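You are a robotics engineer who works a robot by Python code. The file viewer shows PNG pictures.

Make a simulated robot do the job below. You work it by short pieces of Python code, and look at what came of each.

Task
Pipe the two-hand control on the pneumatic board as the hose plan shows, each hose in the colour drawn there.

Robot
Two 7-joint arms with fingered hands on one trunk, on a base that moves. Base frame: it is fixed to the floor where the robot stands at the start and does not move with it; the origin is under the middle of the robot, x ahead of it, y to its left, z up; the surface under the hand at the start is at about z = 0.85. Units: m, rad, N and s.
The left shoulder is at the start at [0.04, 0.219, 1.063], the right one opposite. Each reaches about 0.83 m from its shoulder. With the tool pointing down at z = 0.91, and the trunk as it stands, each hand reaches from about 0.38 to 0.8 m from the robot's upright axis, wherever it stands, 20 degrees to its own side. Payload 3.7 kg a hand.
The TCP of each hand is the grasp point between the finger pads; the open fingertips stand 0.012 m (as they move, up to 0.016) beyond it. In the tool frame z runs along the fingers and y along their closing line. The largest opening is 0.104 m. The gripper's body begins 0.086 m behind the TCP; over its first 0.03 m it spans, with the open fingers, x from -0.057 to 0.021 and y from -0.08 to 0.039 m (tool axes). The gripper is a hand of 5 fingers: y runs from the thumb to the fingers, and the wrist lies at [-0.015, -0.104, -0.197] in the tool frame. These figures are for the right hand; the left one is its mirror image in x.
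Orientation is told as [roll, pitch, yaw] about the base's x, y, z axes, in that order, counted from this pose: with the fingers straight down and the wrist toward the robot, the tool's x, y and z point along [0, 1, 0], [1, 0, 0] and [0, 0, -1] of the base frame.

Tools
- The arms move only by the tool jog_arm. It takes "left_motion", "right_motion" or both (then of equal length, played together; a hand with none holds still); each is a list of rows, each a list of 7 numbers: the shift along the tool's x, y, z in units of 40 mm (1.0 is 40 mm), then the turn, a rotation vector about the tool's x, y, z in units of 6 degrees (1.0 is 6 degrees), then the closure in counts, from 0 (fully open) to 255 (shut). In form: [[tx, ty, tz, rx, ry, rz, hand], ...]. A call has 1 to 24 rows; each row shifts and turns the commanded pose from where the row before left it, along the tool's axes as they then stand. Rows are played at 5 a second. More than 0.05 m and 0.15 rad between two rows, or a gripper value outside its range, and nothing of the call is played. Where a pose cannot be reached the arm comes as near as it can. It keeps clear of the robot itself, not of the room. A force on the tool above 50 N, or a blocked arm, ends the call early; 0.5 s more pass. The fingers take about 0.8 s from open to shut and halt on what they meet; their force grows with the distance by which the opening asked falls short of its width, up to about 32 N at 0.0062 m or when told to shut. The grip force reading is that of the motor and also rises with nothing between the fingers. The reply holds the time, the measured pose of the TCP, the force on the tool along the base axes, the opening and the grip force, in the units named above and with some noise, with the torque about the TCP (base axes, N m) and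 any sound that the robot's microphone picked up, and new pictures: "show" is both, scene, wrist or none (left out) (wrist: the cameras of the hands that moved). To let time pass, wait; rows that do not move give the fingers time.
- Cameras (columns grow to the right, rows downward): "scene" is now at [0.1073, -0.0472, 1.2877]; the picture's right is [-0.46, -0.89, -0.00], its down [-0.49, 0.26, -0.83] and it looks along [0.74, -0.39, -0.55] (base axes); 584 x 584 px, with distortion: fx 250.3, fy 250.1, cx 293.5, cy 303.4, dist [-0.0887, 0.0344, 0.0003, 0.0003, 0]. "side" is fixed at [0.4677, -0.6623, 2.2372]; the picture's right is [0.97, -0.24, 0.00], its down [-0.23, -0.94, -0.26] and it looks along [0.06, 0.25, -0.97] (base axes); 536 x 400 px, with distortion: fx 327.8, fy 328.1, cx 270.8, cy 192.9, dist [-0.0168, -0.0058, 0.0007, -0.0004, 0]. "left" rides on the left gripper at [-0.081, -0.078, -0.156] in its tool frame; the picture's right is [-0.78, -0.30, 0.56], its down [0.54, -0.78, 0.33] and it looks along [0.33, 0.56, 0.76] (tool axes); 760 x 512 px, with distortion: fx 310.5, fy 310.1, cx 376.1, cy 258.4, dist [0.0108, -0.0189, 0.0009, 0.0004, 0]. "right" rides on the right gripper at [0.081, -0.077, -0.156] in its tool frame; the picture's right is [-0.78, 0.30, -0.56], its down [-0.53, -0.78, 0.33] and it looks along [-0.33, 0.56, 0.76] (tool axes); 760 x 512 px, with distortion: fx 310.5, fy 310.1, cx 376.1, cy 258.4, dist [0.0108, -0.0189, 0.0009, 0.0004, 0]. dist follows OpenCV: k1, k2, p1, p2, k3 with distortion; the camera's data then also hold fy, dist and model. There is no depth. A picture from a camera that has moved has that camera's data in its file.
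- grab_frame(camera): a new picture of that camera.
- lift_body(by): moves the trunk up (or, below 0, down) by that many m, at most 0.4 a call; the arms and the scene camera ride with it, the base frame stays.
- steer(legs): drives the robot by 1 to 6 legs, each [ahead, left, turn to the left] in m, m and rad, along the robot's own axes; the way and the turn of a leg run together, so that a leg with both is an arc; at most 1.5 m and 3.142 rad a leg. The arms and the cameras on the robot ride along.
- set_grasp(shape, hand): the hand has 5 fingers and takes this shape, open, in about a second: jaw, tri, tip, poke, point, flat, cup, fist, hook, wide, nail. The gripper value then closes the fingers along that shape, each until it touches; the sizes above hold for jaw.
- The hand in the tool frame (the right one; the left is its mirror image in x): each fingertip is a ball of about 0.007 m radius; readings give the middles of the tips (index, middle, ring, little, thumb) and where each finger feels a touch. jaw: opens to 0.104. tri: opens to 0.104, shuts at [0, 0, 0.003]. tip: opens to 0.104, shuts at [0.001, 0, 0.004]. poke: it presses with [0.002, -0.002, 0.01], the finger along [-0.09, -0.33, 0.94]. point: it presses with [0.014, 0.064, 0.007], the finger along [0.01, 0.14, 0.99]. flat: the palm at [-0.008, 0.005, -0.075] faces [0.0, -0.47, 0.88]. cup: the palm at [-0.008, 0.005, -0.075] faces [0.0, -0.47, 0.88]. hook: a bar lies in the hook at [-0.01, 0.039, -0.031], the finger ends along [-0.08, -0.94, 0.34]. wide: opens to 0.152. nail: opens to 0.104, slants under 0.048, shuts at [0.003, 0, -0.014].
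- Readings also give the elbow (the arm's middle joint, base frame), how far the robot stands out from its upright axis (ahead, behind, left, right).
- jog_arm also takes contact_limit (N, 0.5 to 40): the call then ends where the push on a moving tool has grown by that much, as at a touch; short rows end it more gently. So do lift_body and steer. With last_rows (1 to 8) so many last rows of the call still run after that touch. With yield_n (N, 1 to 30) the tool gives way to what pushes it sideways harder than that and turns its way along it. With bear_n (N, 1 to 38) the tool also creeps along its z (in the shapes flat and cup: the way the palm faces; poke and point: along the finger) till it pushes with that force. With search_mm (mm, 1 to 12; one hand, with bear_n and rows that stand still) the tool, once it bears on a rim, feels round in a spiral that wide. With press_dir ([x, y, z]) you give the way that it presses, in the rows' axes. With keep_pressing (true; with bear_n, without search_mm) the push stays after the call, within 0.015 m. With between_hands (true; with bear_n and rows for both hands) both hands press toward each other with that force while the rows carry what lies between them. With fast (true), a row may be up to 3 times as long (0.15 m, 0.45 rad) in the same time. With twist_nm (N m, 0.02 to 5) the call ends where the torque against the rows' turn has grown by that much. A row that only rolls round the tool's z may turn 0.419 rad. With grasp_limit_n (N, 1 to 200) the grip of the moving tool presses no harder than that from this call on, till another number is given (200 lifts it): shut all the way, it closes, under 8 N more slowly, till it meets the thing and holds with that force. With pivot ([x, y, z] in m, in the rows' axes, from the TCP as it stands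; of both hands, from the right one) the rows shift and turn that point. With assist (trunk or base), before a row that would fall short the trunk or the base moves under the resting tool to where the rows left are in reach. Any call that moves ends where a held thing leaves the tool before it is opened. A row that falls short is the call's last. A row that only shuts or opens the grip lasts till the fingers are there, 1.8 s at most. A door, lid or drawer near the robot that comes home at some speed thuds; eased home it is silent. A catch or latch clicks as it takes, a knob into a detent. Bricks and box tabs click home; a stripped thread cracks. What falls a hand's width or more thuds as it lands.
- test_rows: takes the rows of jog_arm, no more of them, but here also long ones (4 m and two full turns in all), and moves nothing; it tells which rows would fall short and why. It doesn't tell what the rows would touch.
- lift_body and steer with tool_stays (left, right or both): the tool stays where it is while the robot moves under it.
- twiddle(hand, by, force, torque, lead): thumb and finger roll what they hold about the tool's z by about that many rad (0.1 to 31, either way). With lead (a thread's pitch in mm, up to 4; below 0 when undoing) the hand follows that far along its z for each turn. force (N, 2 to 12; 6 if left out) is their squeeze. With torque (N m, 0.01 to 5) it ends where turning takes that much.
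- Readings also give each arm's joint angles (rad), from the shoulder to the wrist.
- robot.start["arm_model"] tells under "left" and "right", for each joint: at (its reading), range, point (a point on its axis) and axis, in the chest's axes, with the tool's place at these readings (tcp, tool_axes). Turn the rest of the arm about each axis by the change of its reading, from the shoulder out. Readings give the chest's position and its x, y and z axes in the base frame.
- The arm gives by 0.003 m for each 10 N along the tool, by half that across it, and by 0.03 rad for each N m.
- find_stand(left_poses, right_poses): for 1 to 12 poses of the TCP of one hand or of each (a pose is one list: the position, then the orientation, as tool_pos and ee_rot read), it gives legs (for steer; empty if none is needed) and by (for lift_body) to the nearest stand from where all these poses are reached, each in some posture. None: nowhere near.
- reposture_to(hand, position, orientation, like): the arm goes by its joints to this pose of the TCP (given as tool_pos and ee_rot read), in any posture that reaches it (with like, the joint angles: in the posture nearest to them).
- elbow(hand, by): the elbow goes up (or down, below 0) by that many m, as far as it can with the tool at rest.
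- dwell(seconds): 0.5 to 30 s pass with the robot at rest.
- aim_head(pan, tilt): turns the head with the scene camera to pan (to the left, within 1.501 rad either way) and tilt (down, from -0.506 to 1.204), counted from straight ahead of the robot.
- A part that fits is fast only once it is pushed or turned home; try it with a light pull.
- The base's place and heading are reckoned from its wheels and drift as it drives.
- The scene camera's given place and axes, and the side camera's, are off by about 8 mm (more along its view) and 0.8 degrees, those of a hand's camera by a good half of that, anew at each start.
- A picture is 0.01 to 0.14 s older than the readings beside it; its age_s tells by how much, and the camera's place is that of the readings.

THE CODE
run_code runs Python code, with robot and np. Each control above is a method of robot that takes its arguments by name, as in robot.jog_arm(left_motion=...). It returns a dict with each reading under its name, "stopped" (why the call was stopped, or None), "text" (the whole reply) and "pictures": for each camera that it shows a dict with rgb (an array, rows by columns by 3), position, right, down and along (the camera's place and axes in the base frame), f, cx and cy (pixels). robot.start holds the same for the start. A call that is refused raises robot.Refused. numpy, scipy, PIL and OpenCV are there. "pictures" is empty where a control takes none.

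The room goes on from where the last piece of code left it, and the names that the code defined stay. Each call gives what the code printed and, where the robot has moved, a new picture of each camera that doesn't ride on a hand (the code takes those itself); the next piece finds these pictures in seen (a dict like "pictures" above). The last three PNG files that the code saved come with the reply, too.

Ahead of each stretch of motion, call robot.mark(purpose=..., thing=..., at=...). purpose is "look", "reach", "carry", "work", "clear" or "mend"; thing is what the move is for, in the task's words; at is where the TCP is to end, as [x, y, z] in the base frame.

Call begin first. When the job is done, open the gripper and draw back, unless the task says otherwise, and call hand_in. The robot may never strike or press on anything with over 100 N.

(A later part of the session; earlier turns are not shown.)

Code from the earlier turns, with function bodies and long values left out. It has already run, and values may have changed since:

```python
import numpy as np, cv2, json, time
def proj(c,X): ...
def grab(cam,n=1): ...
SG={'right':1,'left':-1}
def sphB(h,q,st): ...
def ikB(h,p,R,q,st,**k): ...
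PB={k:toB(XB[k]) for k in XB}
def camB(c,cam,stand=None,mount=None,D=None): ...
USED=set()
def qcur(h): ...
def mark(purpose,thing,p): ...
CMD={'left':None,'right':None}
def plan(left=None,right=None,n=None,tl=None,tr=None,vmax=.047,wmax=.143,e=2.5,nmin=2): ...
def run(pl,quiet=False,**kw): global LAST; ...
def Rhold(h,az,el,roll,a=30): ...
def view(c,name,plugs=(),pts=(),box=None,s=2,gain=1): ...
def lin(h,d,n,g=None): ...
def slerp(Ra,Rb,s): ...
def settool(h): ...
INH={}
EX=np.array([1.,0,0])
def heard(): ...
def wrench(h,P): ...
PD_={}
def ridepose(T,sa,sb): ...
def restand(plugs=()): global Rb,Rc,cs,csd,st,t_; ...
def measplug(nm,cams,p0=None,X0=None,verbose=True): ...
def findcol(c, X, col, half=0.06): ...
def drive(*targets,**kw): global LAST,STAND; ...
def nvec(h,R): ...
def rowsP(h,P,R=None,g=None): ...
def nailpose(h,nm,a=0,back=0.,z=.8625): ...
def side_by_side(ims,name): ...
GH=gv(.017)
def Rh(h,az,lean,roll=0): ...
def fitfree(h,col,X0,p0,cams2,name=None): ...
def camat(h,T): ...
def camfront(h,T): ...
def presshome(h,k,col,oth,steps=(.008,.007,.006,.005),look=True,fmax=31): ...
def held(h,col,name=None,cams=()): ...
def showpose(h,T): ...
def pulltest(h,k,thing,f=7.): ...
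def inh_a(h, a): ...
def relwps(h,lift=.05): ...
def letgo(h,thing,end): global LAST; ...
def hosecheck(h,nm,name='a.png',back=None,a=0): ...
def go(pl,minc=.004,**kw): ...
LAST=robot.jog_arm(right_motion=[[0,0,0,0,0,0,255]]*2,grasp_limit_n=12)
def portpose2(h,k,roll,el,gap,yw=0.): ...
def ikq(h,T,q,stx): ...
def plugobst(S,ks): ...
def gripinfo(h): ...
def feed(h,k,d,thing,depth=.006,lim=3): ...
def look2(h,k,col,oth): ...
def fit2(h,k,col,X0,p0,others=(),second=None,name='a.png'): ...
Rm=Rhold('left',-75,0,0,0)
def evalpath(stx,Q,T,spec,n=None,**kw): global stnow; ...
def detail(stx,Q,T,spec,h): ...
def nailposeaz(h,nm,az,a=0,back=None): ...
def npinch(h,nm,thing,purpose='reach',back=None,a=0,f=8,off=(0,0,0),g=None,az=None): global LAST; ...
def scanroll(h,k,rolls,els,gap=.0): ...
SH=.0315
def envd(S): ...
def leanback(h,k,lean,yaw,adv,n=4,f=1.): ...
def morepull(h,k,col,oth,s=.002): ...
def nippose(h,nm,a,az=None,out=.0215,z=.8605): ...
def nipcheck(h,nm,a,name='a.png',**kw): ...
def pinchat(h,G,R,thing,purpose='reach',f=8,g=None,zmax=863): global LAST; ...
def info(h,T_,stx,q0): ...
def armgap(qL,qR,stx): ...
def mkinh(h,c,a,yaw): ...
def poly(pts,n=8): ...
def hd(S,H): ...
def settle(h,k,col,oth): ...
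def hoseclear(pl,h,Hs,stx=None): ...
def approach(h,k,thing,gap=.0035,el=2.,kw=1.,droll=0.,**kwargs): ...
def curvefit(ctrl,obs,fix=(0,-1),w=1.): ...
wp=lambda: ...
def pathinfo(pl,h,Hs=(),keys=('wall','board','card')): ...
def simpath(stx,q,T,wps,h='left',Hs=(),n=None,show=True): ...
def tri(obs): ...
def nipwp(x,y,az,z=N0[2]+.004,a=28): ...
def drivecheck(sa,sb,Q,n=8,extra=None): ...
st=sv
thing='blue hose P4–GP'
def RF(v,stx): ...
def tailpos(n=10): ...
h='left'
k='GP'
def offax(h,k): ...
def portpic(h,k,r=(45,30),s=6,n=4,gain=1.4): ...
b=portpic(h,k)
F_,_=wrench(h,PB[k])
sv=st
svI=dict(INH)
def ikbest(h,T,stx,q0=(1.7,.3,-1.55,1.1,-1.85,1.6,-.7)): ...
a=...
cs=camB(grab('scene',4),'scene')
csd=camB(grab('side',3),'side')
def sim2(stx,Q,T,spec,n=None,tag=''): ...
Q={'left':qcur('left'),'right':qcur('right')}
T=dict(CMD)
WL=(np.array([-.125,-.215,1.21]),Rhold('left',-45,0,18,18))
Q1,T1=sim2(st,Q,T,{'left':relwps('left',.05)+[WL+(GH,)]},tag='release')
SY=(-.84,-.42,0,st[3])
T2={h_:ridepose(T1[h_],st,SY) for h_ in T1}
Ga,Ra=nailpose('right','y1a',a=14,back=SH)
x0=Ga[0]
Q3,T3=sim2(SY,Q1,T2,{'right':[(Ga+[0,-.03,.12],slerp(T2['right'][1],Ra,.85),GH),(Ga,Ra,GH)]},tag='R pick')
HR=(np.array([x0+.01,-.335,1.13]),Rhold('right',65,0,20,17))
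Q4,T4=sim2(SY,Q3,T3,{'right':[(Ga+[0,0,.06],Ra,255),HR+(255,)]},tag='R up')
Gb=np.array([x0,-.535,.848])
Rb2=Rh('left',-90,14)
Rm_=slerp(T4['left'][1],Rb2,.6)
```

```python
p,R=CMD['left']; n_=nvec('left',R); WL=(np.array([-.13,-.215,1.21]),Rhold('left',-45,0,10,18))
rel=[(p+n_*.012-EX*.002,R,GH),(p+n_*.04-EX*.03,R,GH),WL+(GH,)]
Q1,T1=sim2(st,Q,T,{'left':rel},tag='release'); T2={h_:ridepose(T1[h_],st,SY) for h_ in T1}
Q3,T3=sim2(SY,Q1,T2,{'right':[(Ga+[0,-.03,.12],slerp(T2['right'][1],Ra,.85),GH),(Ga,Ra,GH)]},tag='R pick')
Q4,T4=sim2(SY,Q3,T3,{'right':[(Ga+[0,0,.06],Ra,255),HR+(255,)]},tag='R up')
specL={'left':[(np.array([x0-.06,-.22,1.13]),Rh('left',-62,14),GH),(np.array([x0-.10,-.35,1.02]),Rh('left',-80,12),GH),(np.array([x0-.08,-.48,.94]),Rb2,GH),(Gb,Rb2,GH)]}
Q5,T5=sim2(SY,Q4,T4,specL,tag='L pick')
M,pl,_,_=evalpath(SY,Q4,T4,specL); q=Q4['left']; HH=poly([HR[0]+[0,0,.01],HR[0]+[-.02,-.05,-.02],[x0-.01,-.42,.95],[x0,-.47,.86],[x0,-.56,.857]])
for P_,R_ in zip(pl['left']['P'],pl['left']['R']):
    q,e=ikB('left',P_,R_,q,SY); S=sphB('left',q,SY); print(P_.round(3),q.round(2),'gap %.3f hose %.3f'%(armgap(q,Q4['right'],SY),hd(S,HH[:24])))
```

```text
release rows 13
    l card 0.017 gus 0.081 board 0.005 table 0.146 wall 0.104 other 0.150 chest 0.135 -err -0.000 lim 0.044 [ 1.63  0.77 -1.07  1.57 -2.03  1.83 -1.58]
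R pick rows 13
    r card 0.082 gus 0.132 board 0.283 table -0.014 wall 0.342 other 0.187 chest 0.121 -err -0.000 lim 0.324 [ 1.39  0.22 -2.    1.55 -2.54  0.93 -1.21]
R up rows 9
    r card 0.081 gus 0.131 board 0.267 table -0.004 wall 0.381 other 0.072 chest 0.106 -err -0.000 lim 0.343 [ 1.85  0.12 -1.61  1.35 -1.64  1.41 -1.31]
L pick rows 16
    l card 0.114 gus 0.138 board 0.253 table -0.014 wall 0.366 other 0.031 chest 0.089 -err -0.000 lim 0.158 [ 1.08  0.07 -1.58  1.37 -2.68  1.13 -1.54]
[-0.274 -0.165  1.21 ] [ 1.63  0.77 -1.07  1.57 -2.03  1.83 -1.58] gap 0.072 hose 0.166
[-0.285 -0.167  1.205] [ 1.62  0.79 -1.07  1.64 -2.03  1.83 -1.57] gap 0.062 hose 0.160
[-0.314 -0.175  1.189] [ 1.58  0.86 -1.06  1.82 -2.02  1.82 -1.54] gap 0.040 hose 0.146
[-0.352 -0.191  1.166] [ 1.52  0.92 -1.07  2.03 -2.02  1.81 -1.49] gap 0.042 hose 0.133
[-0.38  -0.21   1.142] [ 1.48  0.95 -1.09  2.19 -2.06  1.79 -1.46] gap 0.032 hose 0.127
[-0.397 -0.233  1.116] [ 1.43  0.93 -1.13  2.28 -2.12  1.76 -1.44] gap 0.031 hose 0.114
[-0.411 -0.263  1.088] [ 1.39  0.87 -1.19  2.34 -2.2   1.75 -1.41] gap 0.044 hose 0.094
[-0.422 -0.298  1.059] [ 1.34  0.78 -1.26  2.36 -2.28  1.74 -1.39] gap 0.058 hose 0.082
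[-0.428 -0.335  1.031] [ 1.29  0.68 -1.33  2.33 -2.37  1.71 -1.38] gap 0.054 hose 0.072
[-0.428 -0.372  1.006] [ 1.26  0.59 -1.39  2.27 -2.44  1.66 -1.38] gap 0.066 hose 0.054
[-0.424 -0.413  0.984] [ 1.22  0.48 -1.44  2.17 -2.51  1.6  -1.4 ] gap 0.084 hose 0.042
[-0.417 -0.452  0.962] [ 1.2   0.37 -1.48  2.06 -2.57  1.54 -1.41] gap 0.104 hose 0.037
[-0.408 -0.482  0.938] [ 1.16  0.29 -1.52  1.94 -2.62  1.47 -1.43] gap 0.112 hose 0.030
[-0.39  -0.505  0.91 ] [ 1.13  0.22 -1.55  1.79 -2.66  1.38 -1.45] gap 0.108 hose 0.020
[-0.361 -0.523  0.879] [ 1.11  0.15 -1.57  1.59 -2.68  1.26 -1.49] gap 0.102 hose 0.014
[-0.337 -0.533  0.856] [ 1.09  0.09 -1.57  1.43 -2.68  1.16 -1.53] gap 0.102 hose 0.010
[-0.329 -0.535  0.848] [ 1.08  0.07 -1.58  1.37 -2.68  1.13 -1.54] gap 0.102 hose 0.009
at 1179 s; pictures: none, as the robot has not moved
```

```python
WL=(np.array([-.125,-.19,1.21]),Rhold('left',-42,0,22,20))
rel=[(p+n_*.012-EX*.002,R,GH),(p+n_*.04-EX*.02,R,GH),WL+(GH,)]
Q1,T1=sim2(st,Q,T,{'left':rel},tag='release'); SY=(-.87,-.42,0,st[3]); T2={h_:ridepose(T1[h_],st,SY) for h_ in T1}
Q3,T3=sim2(SY,Q1,T2,{'right':[(Ga+[0,-.03,.12],slerp(T2['right'][1],Ra,.85),GH),(Ga,Ra,GH)]},tag='R pick')
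HR=(np.array([x0+.015,-.335,1.14]),Rhold('right',55,0,22,17)); L1_=(np.array([x0-.06,-.17,1.05]),Rh('left',-62,14),GH)
Q4,T4=sim2(SY,Q3,T3,{'right':[(Ga+[0,0,.06],Ra,255),HR+(255,)],'left':[L1_]},tag='R up')
specL={'left':[(np.array([x0-.09,-.33,.975]),Rh('left',-80,12),GH),(np.array([x0-.075,-.48,.93]),Rb2,GH),(Gb,Rb2,GH)]}
Q5,T5=sim2(SY,Q4,T4,specL,tag='L pick')
```

```text
release rows 12
    l card 0.028 gus 0.081 board 0.005 table 0.146 wall 0.104 other 0.150 chest 0.135 -err -0.000 lim 0.072 [ 1.61  0.77 -0.99  1.39 -1.92  1.84 -1.63]
R pick rows 13
    r card 0.082 gus 0.132 board 0.283 table -0.014 wall 0.370 other 0.201 chest 0.118 -err -0.000 lim 0.387 [ 1.38  0.19 -1.97  1.42 -2.48  0.86 -1.31]
R up rows 11
    l card 0.120 gus 0.106 board 0.271 table 0.188 wall 0.383 other 0.064 chest 0.188 -err -0.000 lim 0.170 [ 1.22  1.09 -1.13  2.16 -2.27  1.5  -1.58]
    r card 0.081 gus 0.131 board 0.267 table -0.006 wall 0.381 other 0.064 chest 0.097 -err -0.000 lim 0.401 [ 1.84  0.04 -1.59  1.14 -1.63  1.47 -1.27]
L pick rows 13
    l card 0.106 gus 0.094 board 0.330 table -0.014 wall 0.402 other 0.088 chest 0.082 -err -0.000 lim 0.181 [ 1.05  0.03 -1.48  1.23 -2.68  1.07 -1.67]
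at 1179 s; pictures: none, as the robot has not moved
```

```python
letgo('left',thing,WL[0]); p,R=CMD['left']; go(plan(left=[(p+n_*.012-EX*.002,R,GH),(p+n_*.04-EX*.02,R,GH),WL+(GH,)],n=12),quiet=True)
thing='yellow hose AA–M14'; mark('reach',thing,Ga); drive(SY[:3]); restand(); settool('left'); settool('right')
for nm in ['y1a','y1b']: measplug(nm,[cs,csd])
h='right'; Ga,Ra=nailpose(h,'y1a',a=14,back=SH); mark('reach',thing,Ga+[0,0,.022])
go(plan(right=[(Ga+[0,-.03,.12],slerp(CMD[h][1],Ra,.85),GH),(Ga+[0,0,.022],Ra,GH)],n=13),quiet=True); hosecheck(h,'y1a',a=14)
```

```text
rows 12
left card 0.030 gus 0.084 board 0.003 table 0.146 wall 0.100 other 0.150 chest 0.134 -err -0.000 lim 0.072
stand [-0.863 -0.425  0.004  1.231] None []
  stand fit n 19 shift [ 0.2  1.2 -0.1] rms 0.09
  st [-0.863 -0.423  0.004  1.231]
y1a [-328.4 -342.5  857. ] az 87.5 moved 0.6
y1b [-327.5 -779.7  856.9] az -90.5 moved 2.1
rows 13
right card 0.082 gus 0.133 board 0.284 table 0.008 wall 0.365 other 0.201 chest 0.120 -err -0.000 lim 0.411
y1a [-329.9 -343.   856.9] az 89.7 moved 1.6
  to go [  0.7   0.  -22.3] turn 2.2
at 1190 s; pictures: scene, side, a.png
```

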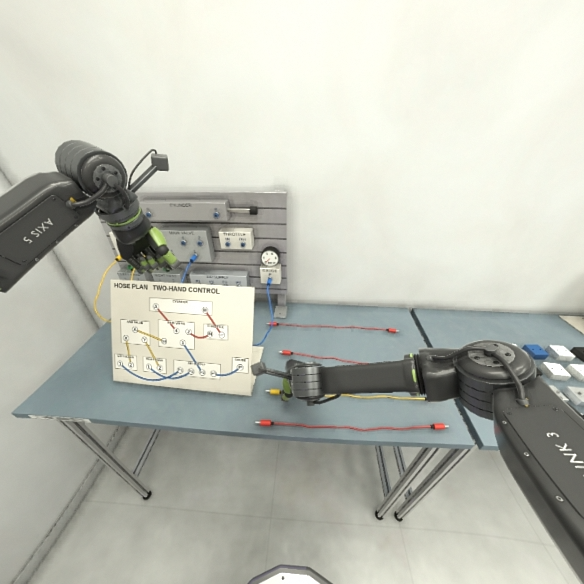

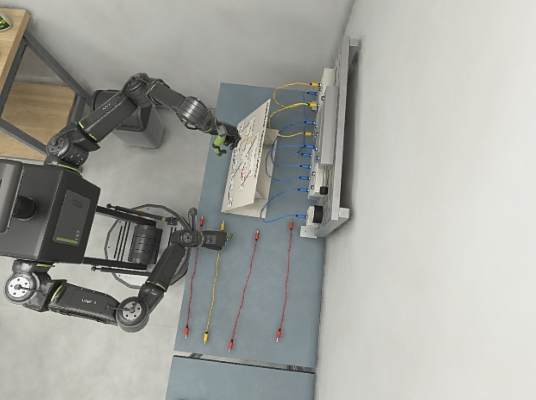

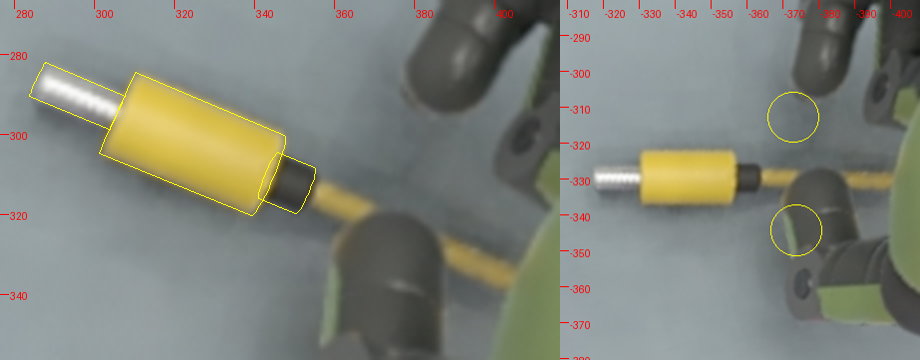

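```python
def lift5(h,dy):
    p,R=CMD[h]; mark('carry',thing,p+[0,dy,.05]); run(rowsP(h,[p+[0,dy*f,z] for f,z in ((0,.006),(.08,.014),(.25,.024),(.55,.036),(1,.05))]),quiet=True)
npinch(h,'y1a',thing,a=14,back=.032); gripinfo(h); lift5(h,.006); held(h,'y','a.png'); gripinfo(h)
```

```text
down: [858.  858.7] [ 0.5 -0.9  2. ] stopped  shut: [856.4 857.7] [-0.1 -0.1  2.5] gf 2.9
   sep 14.5 gf 2.9 touch [[-0.002, 0.0069, -0.0071], None, None, None, [-0.0015, -0.0038, -0.0073]]
  plug in tool [30.2 -0.2 -0.4] a 12.2 yaw -4.0 boot end - pads [7.1 1.7 5.6] [100]
   sep 14.3 gf 3.7 touch None
at 1195 s; pictures: scene, side, a.png
```

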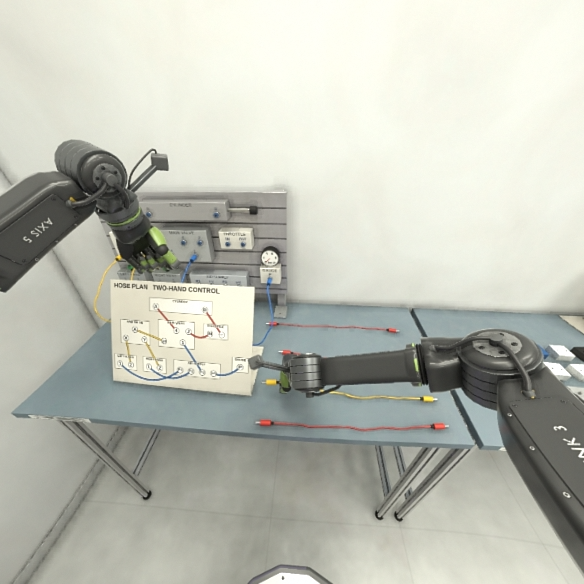

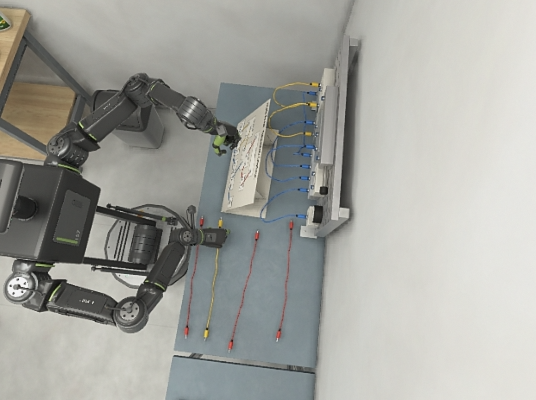

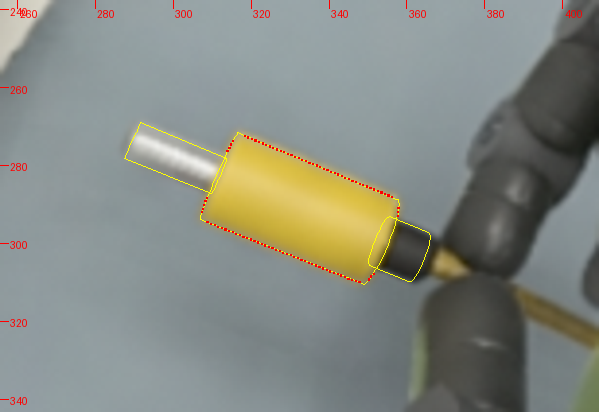

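```python
HR=(np.array([x0+.012,-.32,1.14]),Rhold('right',55,3,22,14)); L1_=(np.array([x0-.06,-.15,1.05]),Rh('left',-62,14),GH)
mark('carry',thing,HR[0]); go(plan(right=[HR+(255,)],left=[L1_],n=12),quiet=True); gripinfo('right')
cs=camB(grab('scene',4),'scene'); csd=camB(grab('side',3),'side'); r_=findcol(cs,np.array([x0,-.57,.857]),'y',half=.08); print(r_); PB['y1b']=r_[0]; PD_['y1b']=r_[1]*np.sign(-r_[1][1]); X,p_=measplug('y1b',[cs]); u=proj(cs,X)[0].round(); view(cs,'a.png',box=(u[0]-110,u[1]-130,u[0]+60,u[1]+40),s=5,plugs=[(X,p_)])
```

```text
rows 12
left card 0.120 gus 0.114 board 0.268 table 0.188 wall 0.380 other 0.062 chest 0.193 -err -0.000 lim 0.282
right card 0.069 gus 0.113 board 0.260 table 0.037 wall 0.384 other 0.062 chest 0.095 -err -0.000 lim 0.419
   sep 14.3 gf 3.7 touch None
(array([-0.339, -0.551,  0.857]), array([-0.042,  0.999,  0.   ]))
y1b [-337.7 -552.7  857. ] az -91.1 moved 1.7
at 1199 s; pictures: scene, side, a.png
```

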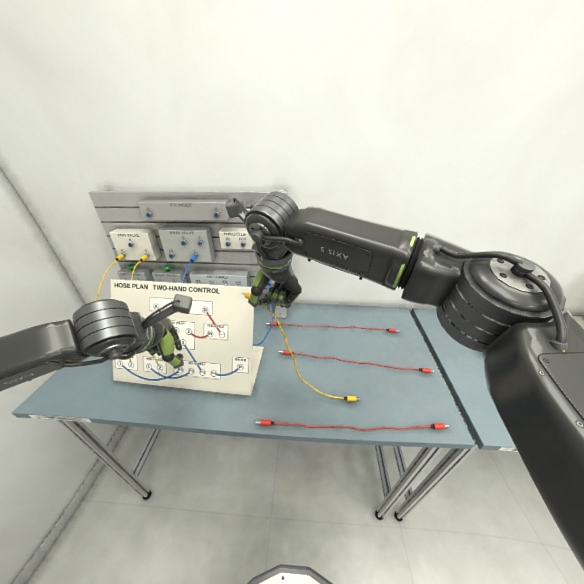

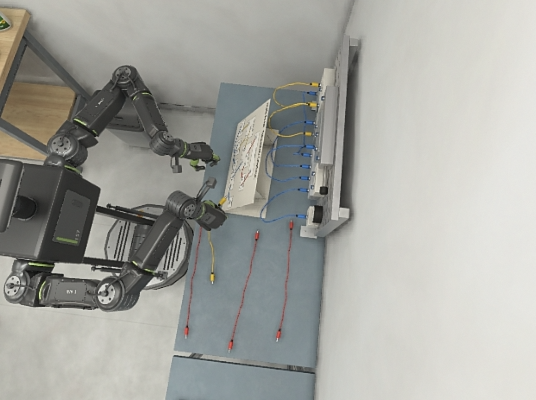

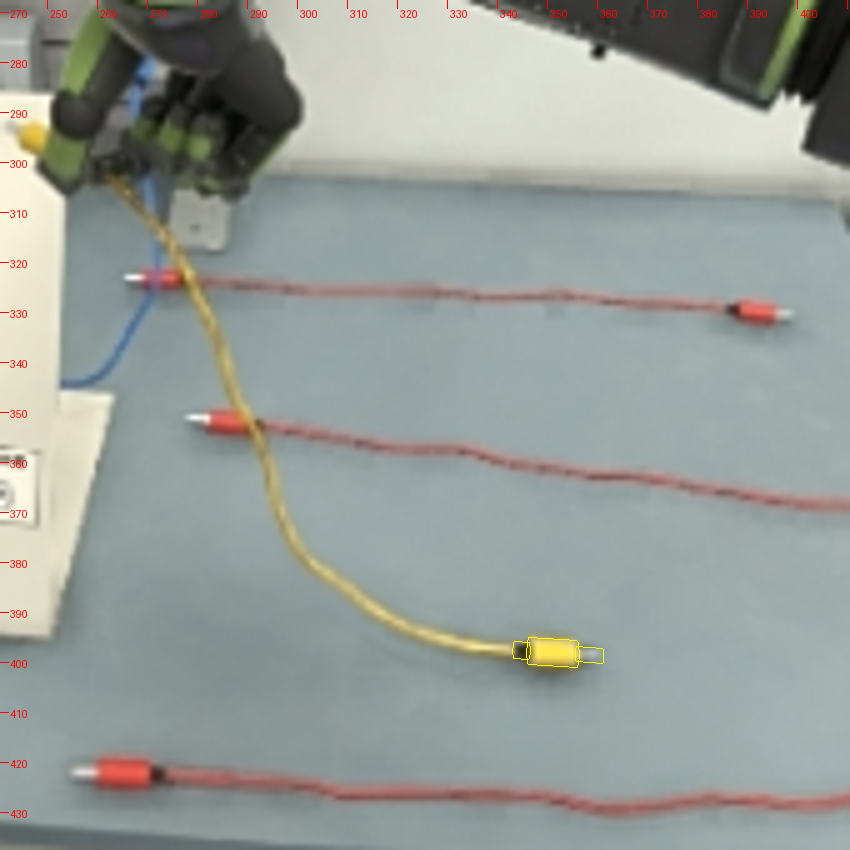

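```python
h='left'; Gb,Rb2=nailpose(h,'y1b',a=14,back=SH); xb=Gb[0]
pl=plan(left=[(np.array([xb-.085,-.32,.975]),Rh('left',-80,12),GH),(np.array([xb-.07,-.47,.93]),Rb2,GH),(Gb+[0,0,.024],Rb2,GH)],right=[(CMD['right'][0]+[.005,-.005,-.03],CMD['right'][1],255)],n=14)
mark('reach',thing+', other end',Gb+[0,0,.024]); go(pl,quiet=True); hosecheck(h,'y1b',a=14); gripinfo('right')
```

```text
rows 14
left card 0.107 gus 0.095 board 0.324 table 0.010 wall 0.411 other 0.081 chest 0.101 -err -0.000 lim 0.237
right card 0.092 gus 0.158 board 0.269 table 0.244 wall 0.379 other 0.081 chest 0.095 -err -0.000 lim 0.419
y1b [-338.3 -552.   857. ] az -83.6 moved 0.9
  to go [ -5.6   1.5 -25.1] turn 7.4
   sep 14.3 gf 3.2 touch None
at 1203 s; pictures: scene, side, a.png
```

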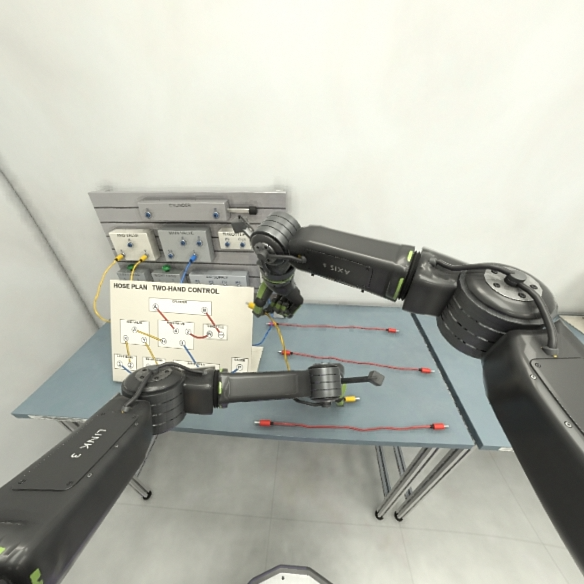

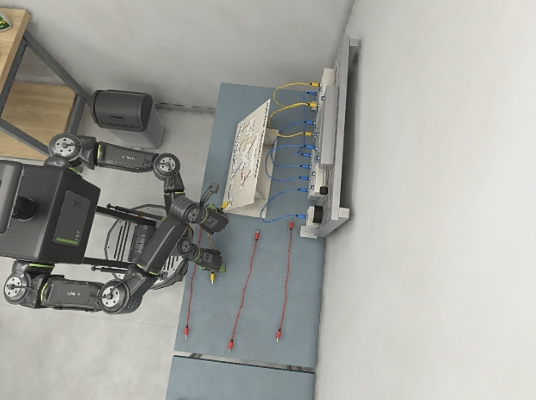

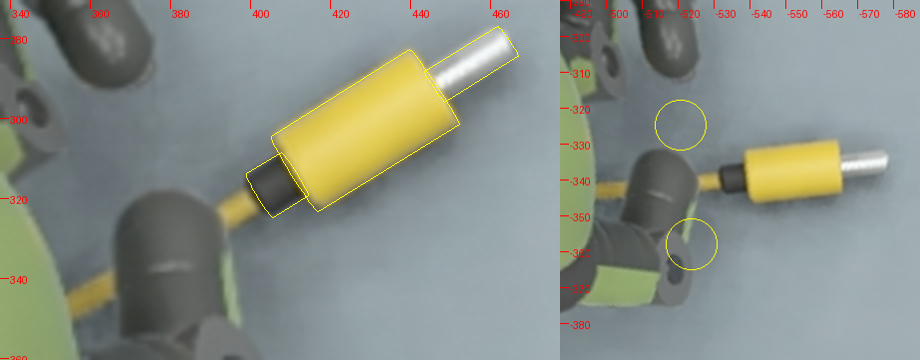

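```python
npinch(h,'y1b',thing,a=14,back=.032,az=-86); gripinfo(h); lift5(h,.008); held(h,'y','a.png'); gripinfo(h); gripinfo('right')
```

```text
down: [857.7 858.5] [1.  0.2 0.8] stopped  shut: [857.4 859.5] [ 0.1 -0.1  2.2] gf 8.0
   sep 16.2 gf 8.0 touch [[0.0008, 0.0053, -0.0082], None, None, None, [0.0005, -0.0066, -0.0073]]
  plug in tool [-31.7  -5.4   4.9] a 31.0 yaw -4.6 boot end - pads [-10.1  -1.9   3.3] [107]
   sep 14.2 gf 3.6 touch None
   sep 14.3 gf 3.5 touch None
at 1209 s; pictures: scene, side, a.png
```

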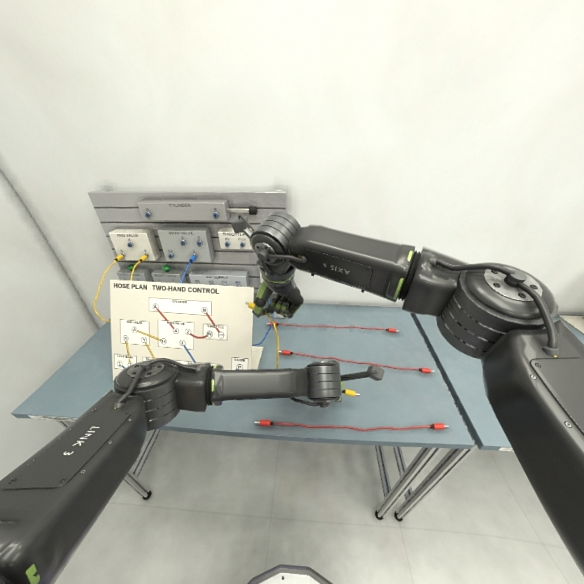

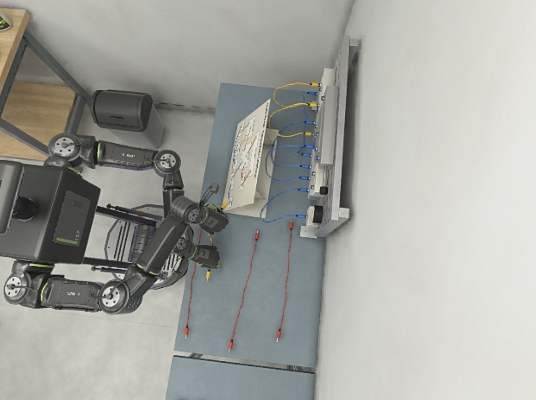

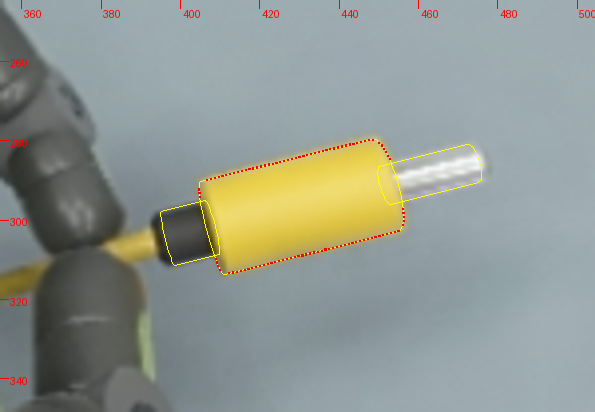

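```python
def uncross(xb,stx):
    CL=(np.array([stx[0]+.545,stx[1]+.125,1.27]),Rhold('left',-25,0,25,18)); CRt=(np.array([stx[0]+.565,stx[1]-.115,1.27]),Rhold('right',25,0,25,16))
    return {'left':[(np.array([xb-.075,-.45,.98]),Rh('left',-82,14),255),(np.array([xb-.10,-.32,1.04]),Rh('left',-68,14,5),255),(np.array([xb-.07,-.24,1.15]),Rh('left',-45,16,18),255),CL+(255,)],
            'right':[(CMD['right'][0]+[.03,-.05,.05],slerp(CMD['right'][1],CRt[1],.3),255),(CRt[0]+[0,.03,-.05],slerp(CMD['right'][1],CRt[1],.7),255),CRt+(255,)]}
Q={'left':qcur('left'),'right':qcur('right')}; T=dict(CMD); specU=uncross(xb,st)
M,pl,Q1,T1=evalpath(st,Q,T,specU,n=22); print(M); print('gap',np.linalg.norm(pl['left']['P']-pl['right']['P'],axis=1).round(2))
S14=(-.70,.11,0,st[3]); print(drivecheck(st,S14,Q1)); T2={h_:ridepose(T1[h_],st,S14) for h_ in T1}; print(T2['left'][0],T2['right'][0])
Tp=portpose2('right','M14',27,3,.022); VLh=(np.array([-.135,.25,1.215]),Rhold('left',-25,0,25,18))
Q3,T3=sim2(S14,Q1,T2,{'right':[(Tp[0]+[-.015,-.005,.07],Tp[1],255),Tp+(255,)],'left':[VLh+(255,)]}); c=camat('left',VLh); print(proj(c,PB['M14']),c['position'])
```

```text
{'left': {'card': 0.148, 'gus': 0.145, 'board': 0.304, 'table': 0.036, 'wall': 0.385, 'other': 0.085, 'chest': 0.108, '-err': -0.0, 'lim': 0.025}, 'right': {'card': 0.093, 'gus': 0.161, 'board': 0.266, 'table': 0.246, 'wall': 0.355, 'other': 0.085, 'chest': 0.098, '-err': -0.0, 'lim': 0.196}}
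gap [0.29 0.28 0.27 0.26 0.25 0.23 0.23 0.22 0.22 0.22 0.23 0.24 0.25 0.26 0.27 0.28 0.29 0.28 0.28 0.27 0.26 0.25 0.24]
{'l.card': 0.143, 'l.gus': 0.283, 'l.board': 0.171, 'l.table': 0.37, 'l.wall': 0.111, 'r.card': 0.143, 'r.gus': 0.283, 'r.board': 0.12, 'r.table': 0.376, 'r.wall': 0.197}
[-0.154  0.233  1.27 ] [-0.136 -0.007  1.27 ]
 rows 8
    l card 0.145 gus 0.286 board 0.134 table 0.348 wall 0.092 other 0.105 chest 0.146 -err -0.000 lim 0.031 [ 1.78  0.5  -1.26  1.39 -1.79  1.88 -1.03]
    r card 0.037 gus 0.130 board 0.025 table 0.222 wall 0.127 other 0.105 chest 0.111 -err -0.000 lim 0.199 [ 1.76  0.16 -1.68  0.99 -1.63  1.63 -0.58]
[[675.855 342.822]] [-0.108  0.241  1.402]
at 1209 s; pictures: none, as the robot has not moved
```

```python
RLv=Rhold('left',-22,0,34,22)
specU['left'][-1]=(specU['left'][-1][0],RLv,255); specU['left'][-2]=(specU['left'][-2][0]+[.01,0,0],Rh('left',-48,20,20),255)
mark('carry',thing,PB['M14']-EX*.07); go(plan(**specU,n=22),quiet=True); gripinfo('left'); gripinfo('right')
drive(S14[:3]); restand(); settool('left'); settool('right'); gripinfo('left'); gripinfo('right'); print(CMD['left'][0],CMD['right'][0])
held('right','y','a.png',cams=[camB(grab('left',3),'left')] if False else []); held('left','y','b.png')
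```

```text
rows 22
left card 0.148 gus 0.146 board 0.307 table 0.037 wall 0.385 other 0.085 chest 0.108 -err -0.000 lim 0.027
right card 0.093 gus 0.161 board 0.266 table 0.246 wall 0.355 other 0.085 chest 0.099 -err -0.000 lim 0.195
   sep 12.6 gf 3.6 touch None
   sep 14.3 gf 4.0 touch None
stand [-0.697  0.108 -0.013  1.229] None []
  stand fit n 20 shift [ 2.3 -1.6  2.9] rms 0.21
  st [-0.695  0.105 -0.01   1.229]
   sep 12.6 gf 3.8 touch None
   sep 14.3 gf 3.8 touch None
[-0.149  0.225  1.269] [-0.133 -0.018  1.269]
  plug in tool [29.5  2.7  1.4] a 5.4 yaw -3.4 boot end - pads [6.  4.4 9.8] [101]
  plug in tool [-32.7  -6.8   2.5] a 21.8 yaw -6.0 boot end - pads [-9.5 -2.   4.1] [103]
at 1240 s; pictures: scene, side, a.png, b.png
```

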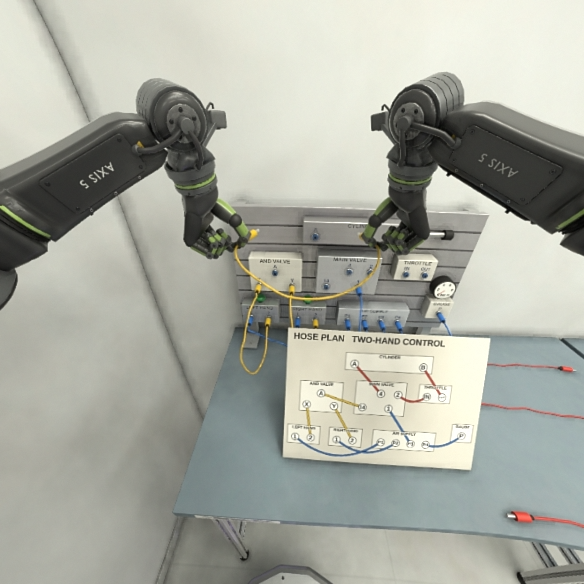

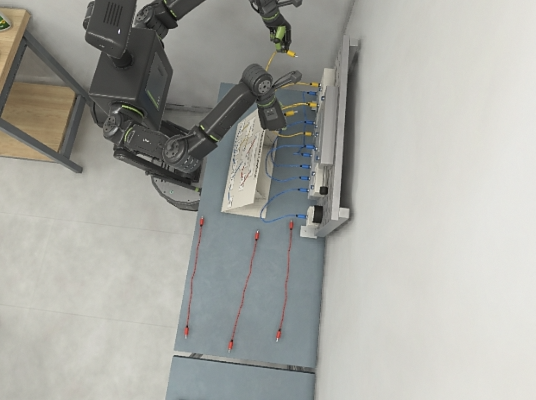

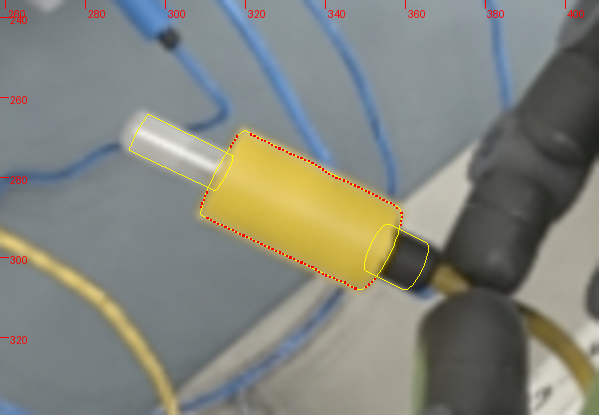

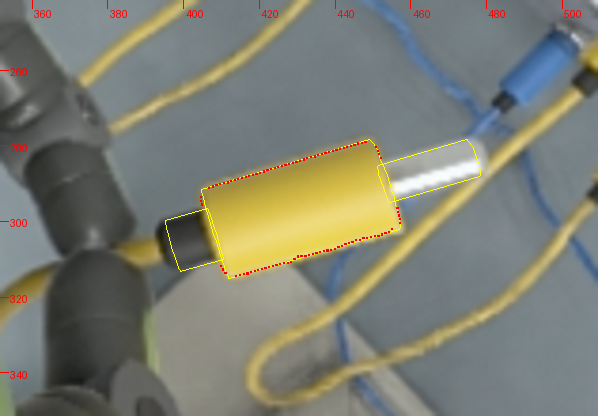

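```python
cl=camB(grab('left',4),'left'); cs=camB(grab('scene',4),'scene'); T_=CMD['right']; print(proj(cl,T_[0]+T_[1]@INH['right'][0])); X,p_=fitfree('right','y',T_[0]+T_[1]@INH['right'][0],T_[1]@INH['right'][1],[cs],'a.png')
h='right'; k='M14'
for ro in (15,27,40):
    for el in (3,8):
        Tp=portpose2(h,k,ro,el,-.005); q,e=ikbest(h,Tp,st); d_=envd(sphB(h,q,st)); print(ro,el,camfront(h,Tp),'board %.3f'%d_['board'],e.round(3),q.round(2))
```

```text
[[701.994 530.25 ]]
  plug in tool [29.8  2.5  1. ] a 16.8 yaw 2.1 boot end - pads [7.1 2.2 5.3] [97, 0]
15 3 [-0.028  0.083  1.276] board 0.020 0.0 [ 1.71  0.02 -1.64  0.88 -1.92  1.69 -0.66]
15 8 [-0.043  0.083  1.273] board 0.035 0.0 [ 1.7   0.07 -1.66  1.01 -1.97  1.65 -0.55]
27 3 [-0.028  0.044  1.28 ] board 0.022 0.0 [ 1.68  0.15 -1.55  1.   -1.85  1.59 -0.62]
27 8 [-0.044  0.045  1.276] board 0.037 0.0 [ 1.67  0.2  -1.57  1.12 -1.92  1.54 -0.52]
40 3 [-0.028  0.003  1.274] board 0.020 0.0 [ 1.63  0.27 -1.45  1.09 -1.78  1.48 -0.61]
40 8 [-0.043  0.004  1.271] board 0.033 0.0 [ 1.61  0.32 -1.47  1.21 -1.85  1.41 -0.53]
at 1240 s; pictures: a.png
```

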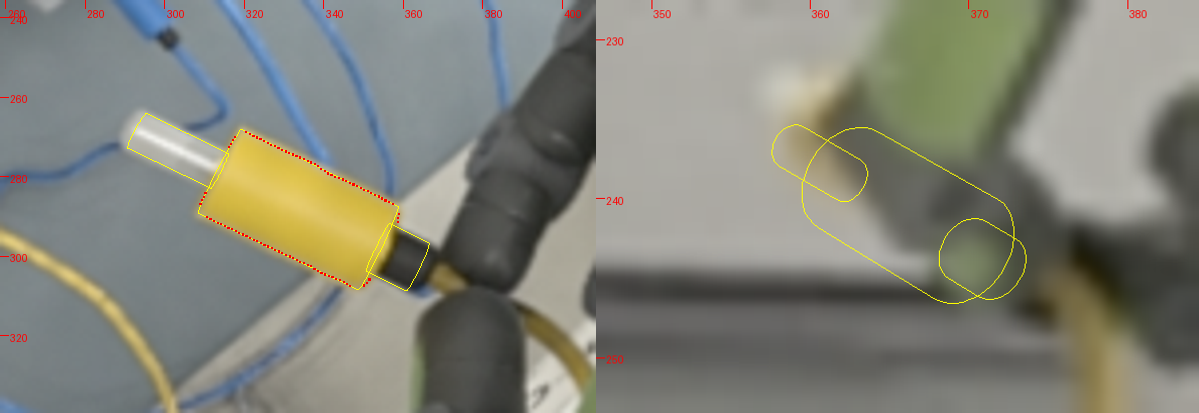

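```python
INH['right']=mkinh('right',[30.5,0,-2],10,-2); Tp=portpose2(h,k,27,4,.025); showpose(h,Tp); VLh=(np.array([-.135,.245,1.215]),Rhold('left',-25,0,30,20))
pl=plan(right=[(Tp[0]+[-.02,-.012,.075],slerp(CMD[h][1],Tp[1],.7),255),Tp+(255,)],left=[VLh+(255,)],n=11); mark('carry',thing,Tp[0]); go(pl,quiet=True); oth=('M4',); d=settle(h,k,'y',oth); gripinfo(h); print(INH[h])
```

```text
camera [-0.036  0.044  1.275] at engagement x -0.006 plug dir [ 0.998 -0.     0.07 ]
rows 11
left card 0.143 gus 0.285 board 0.133 table 0.347 wall 0.077 other 0.113 chest 0.156 -err -0.000 lim 0.222
right card 0.035 gus 0.129 board 0.026 table 0.220 wall 0.130 other 0.113 chest 0.114 -err -0.000 lim 0.193
   2-view: tip->port [22.5 -1.9  2.4] dir [ 0.999  0.005 -0.042] edges [88, 60] tips-plug [-31.2  -0.7  -0. ]
   sep 14.3 gf 3.6 touch None
(array([ 0.033, -0.001, -0.003]), array([0.962, 0.012, 0.272]))
at 1244 s; pictures: scene, side, a.png
```

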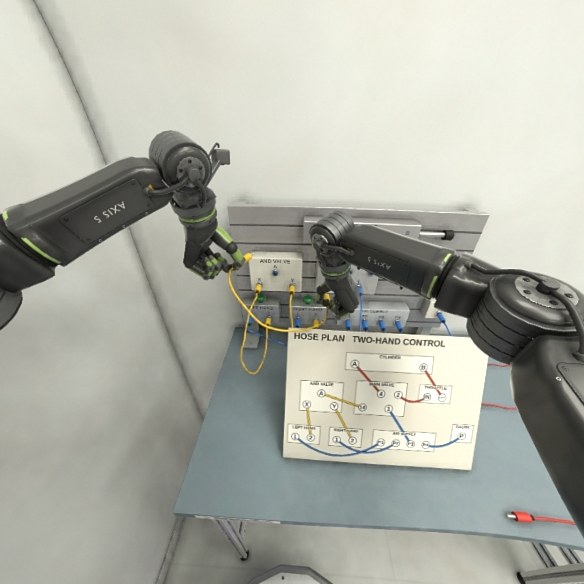

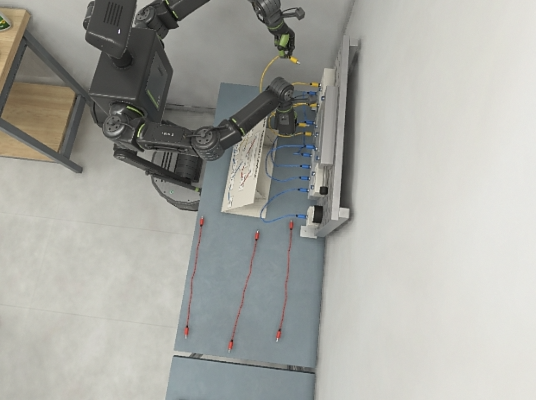

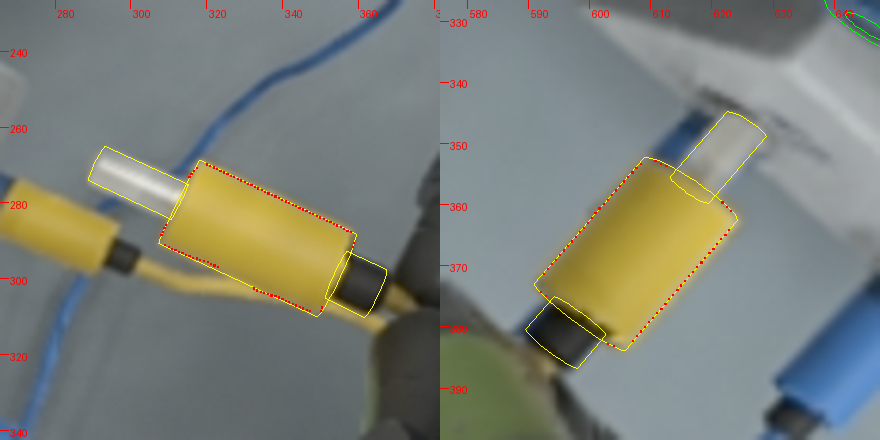

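```python
def lineup(h,k,col,oth,thing,el=2.5,droll=0.,depth=.0045,tol=.0022):
    approach(h,k,thing,el=el,gap=.0045,droll=droll); d=settle(h,k,col,oth); print(wrench(h,PB[k]))
    if np.linalg.norm(d[1:])<tol and d[0]>.0025 and fit2.n[0]>80 and fit2.n[1]>38:
        feed(h,k,d,thing,depth=depth); print(LAST['stopped'])
        if CMD[h] is None: settool(h)
        d=look2(h,k,col,oth); print(camfront(h,CMD[h]))
    return d
d=lineup(h,k,'y',oth,thing,droll=-7)
```

```text
camera [-0.033  0.065  1.274] at engagement x -0.023 plug dir [0.999 0.005 0.043]
rows 4
right card 0.037 gus 0.129 board 0.024 table 0.218 wall 0.128 other 0.088 chest 0.106 -err -0.000 lim 0.380
   2-view: tip->port [ 4.7 -2.1 -2.1] dir [0.997 0.018 0.079] edges [101, 59] tips-plug [-31.9  -2.4  -2. ]
(array([ 0.6, -0.8, -0.1]), array([ 0.002, -0.018,  0.059]))
at 1245 s; pictures: scene, side, a.png
```

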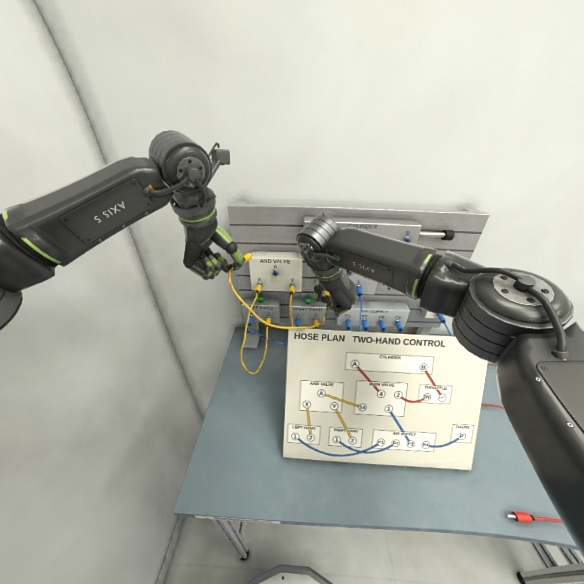

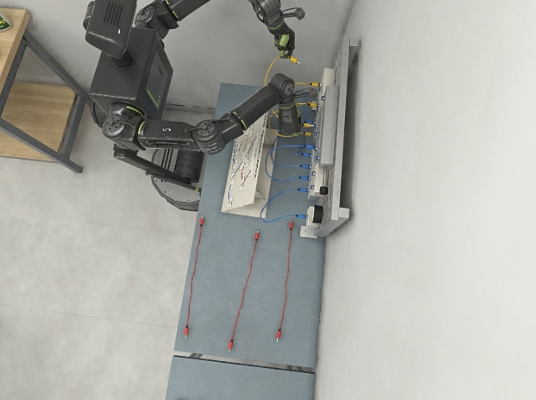

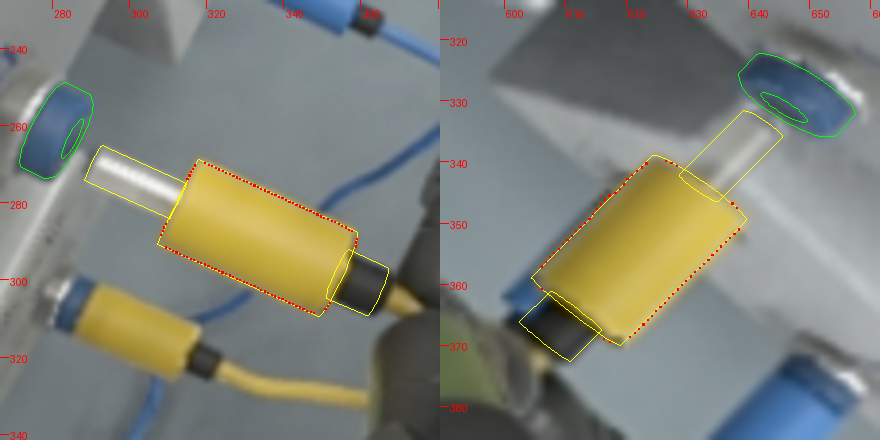

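```python
feed(h,k,d,thing,depth=.0045); print(LAST['stopped'])
if CMD[h] is None: settool(h)
d=look2(h,k,'y',oth); print(camfront(h,CMD[h]))
```

```text
None
   2-view: tip->port [-2.3 -0.5 -0.5] dir [0.995 0.057 0.081] edges [100, 54] tips-plug [-29.3  -1.6  -2.1]
   (array([-2.9,  0.4,  0. ]), array([-0.007, -0.01 , -0.01 ]))
   sep 14.1 gf 7.7 touch None
[-0.025  0.063  1.274]
at 1248 s; pictures: scene, side, a.png
```

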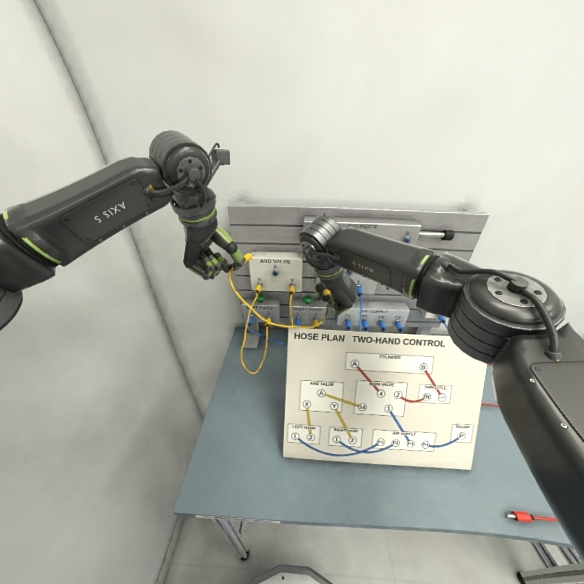

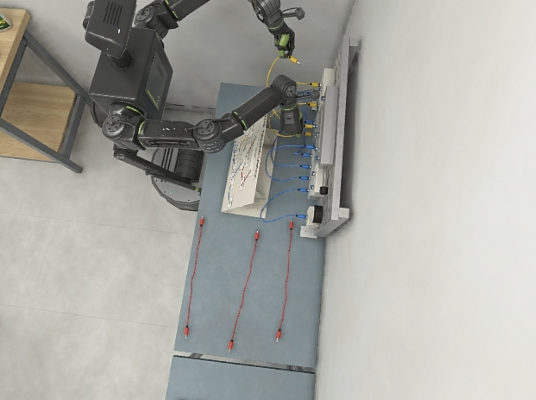

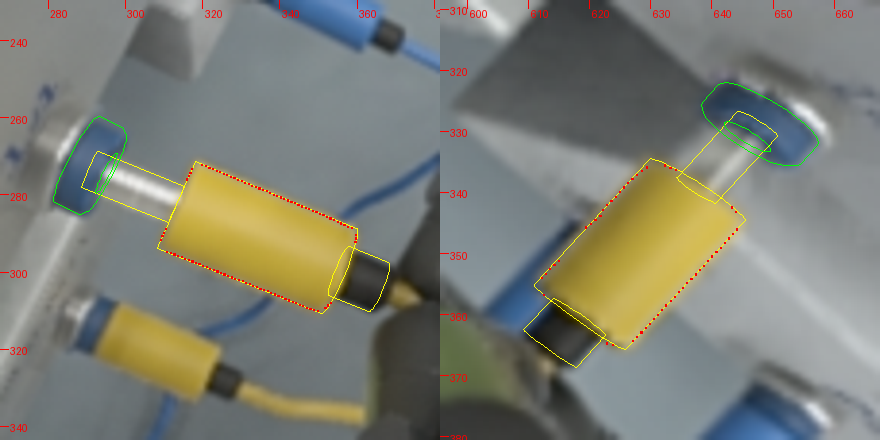

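```python
def pushon(h,k,col,oth,thing,lean=2,adv=.006):
    mark('work',thing+' into '+k,CMD[h][0]+EX*adv); go(leanback(h,k,lean,0,adv,f=.9),grasp_limit_n=24,quiet=True); print(LAST['stopped'],heard()); d=look2(h,k,col,oth); print(camfront(h,CMD[h]),'tips off axis',(offax(h,k)*1000).round(1)); return d
d=pushon(h,k,'y',oth,thing,lean=2)
```

```text
rows 4
right card 0.055 gus 0.137 board 0.017 table 0.219 wall 0.120 other 0.087 chest 0.103 -err -0.000 lim 0.409
None []
   2-view: tip->port [-6.1 -0.6 -0.6] dir [0.999 0.042 0.02 ] edges [99, 49] tips-plug [-28.8  -1.4   0.2]
   (array([-4.8, -0.4, -0.1]), array([-0.014, -0.031,  0.047]))
   sep 8.4 gf 24.4 touch None
[-0.025  0.065  1.277] tips off axis [-1.9  0.3]
at 1249 s; pictures: scene, side, a.png
```

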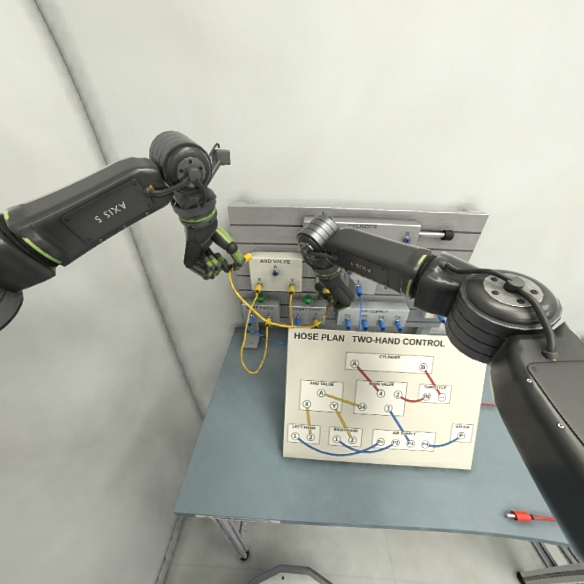

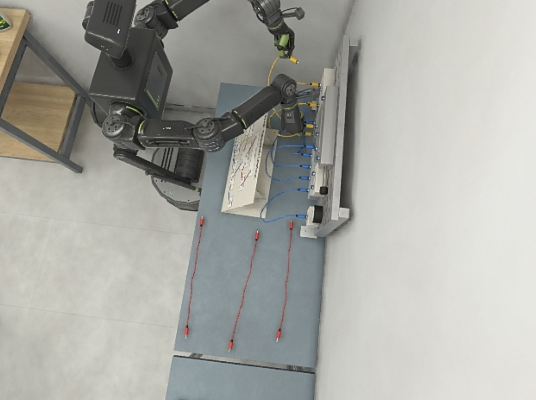

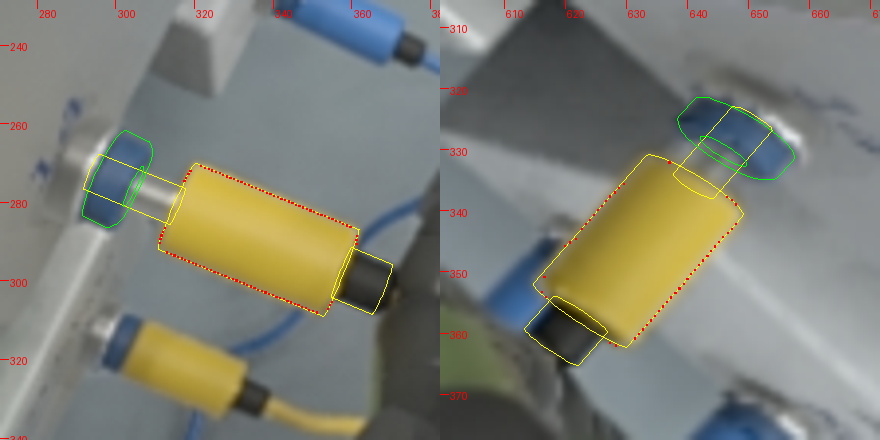

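```python
def seat(h,k,col,oth,thing,first=.0105):
    o=np.clip(-offax(h,k)*.6,-.002,.002); mark('work',thing+' into '+k,CMD[h][0]+EX*first); run(lin(h,[first,o[0],o[1]],4),quiet=True); hd_=heard(); print(hd_); d=look2(h,k,col,oth); snap=any('snap' in l for l in hd_)
    if not snap:
        if np.abs(offax(h,k)).max()>.0045: print('tips off axis',offax(h,k)); return False
        snap=presshome(h,k,col,oth,steps=(.005,.004)); d=look2(h,k,col,oth)
        if not snap: return False
    if d[0]>-.0118 and wrench(h,PB[k])[0][0]>-15: run(lin(h,[.003,0,0],2),quiet=True); d=look2(h,k,col,oth)
    pulltest(h,k,thing+' in '+k,f=7); d=look2(h,k,col,oth); F_,_=wrench(h,PB[k])
    if F_[0]<=4 and d[0]<-.0113: run(lin(h,[-.003,0,0],2),quiet=True); d=look2(h,k,col,oth); F_,_=wrench(h,PB[k])
    if d[0]<-.0113 and F_[0]>4: USED.add(k); print(k,'HOLDS'); return True
    return False
seat(h,k,'y',oth,thing)
```

```text
['heard: snap']
   2-view: tip->port [-12.4  -0.6   0.4] dir [ 1.     0.021 -0.013] edges [98, 46] tips-plug [-28.1  -2.8   0.2]
   (array([-14. ,   0.8,   0. ]), array([ 0.029, -0.025, -0.032]))
   sep 8.4 gf 24.4 touch [[0.007, -0.0001, -0.0127], None, None, None, None]
   pull [6.3 0.6 0.9] []
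   2-view: tip->port [-12.4  -0.7  -0.2] dir [1.    0.029 0.009] edges [100, 47] tips-plug [-34.1  -1.6  -0.2]
   (array([6.3, 0.6, 0.9]), array([ 0.032,  0.036, -0.042]))
   sep 8.4 gf 24.1 touch None
M14 HOLDS
at 1253 s; pictures: scene, side, a.png
```

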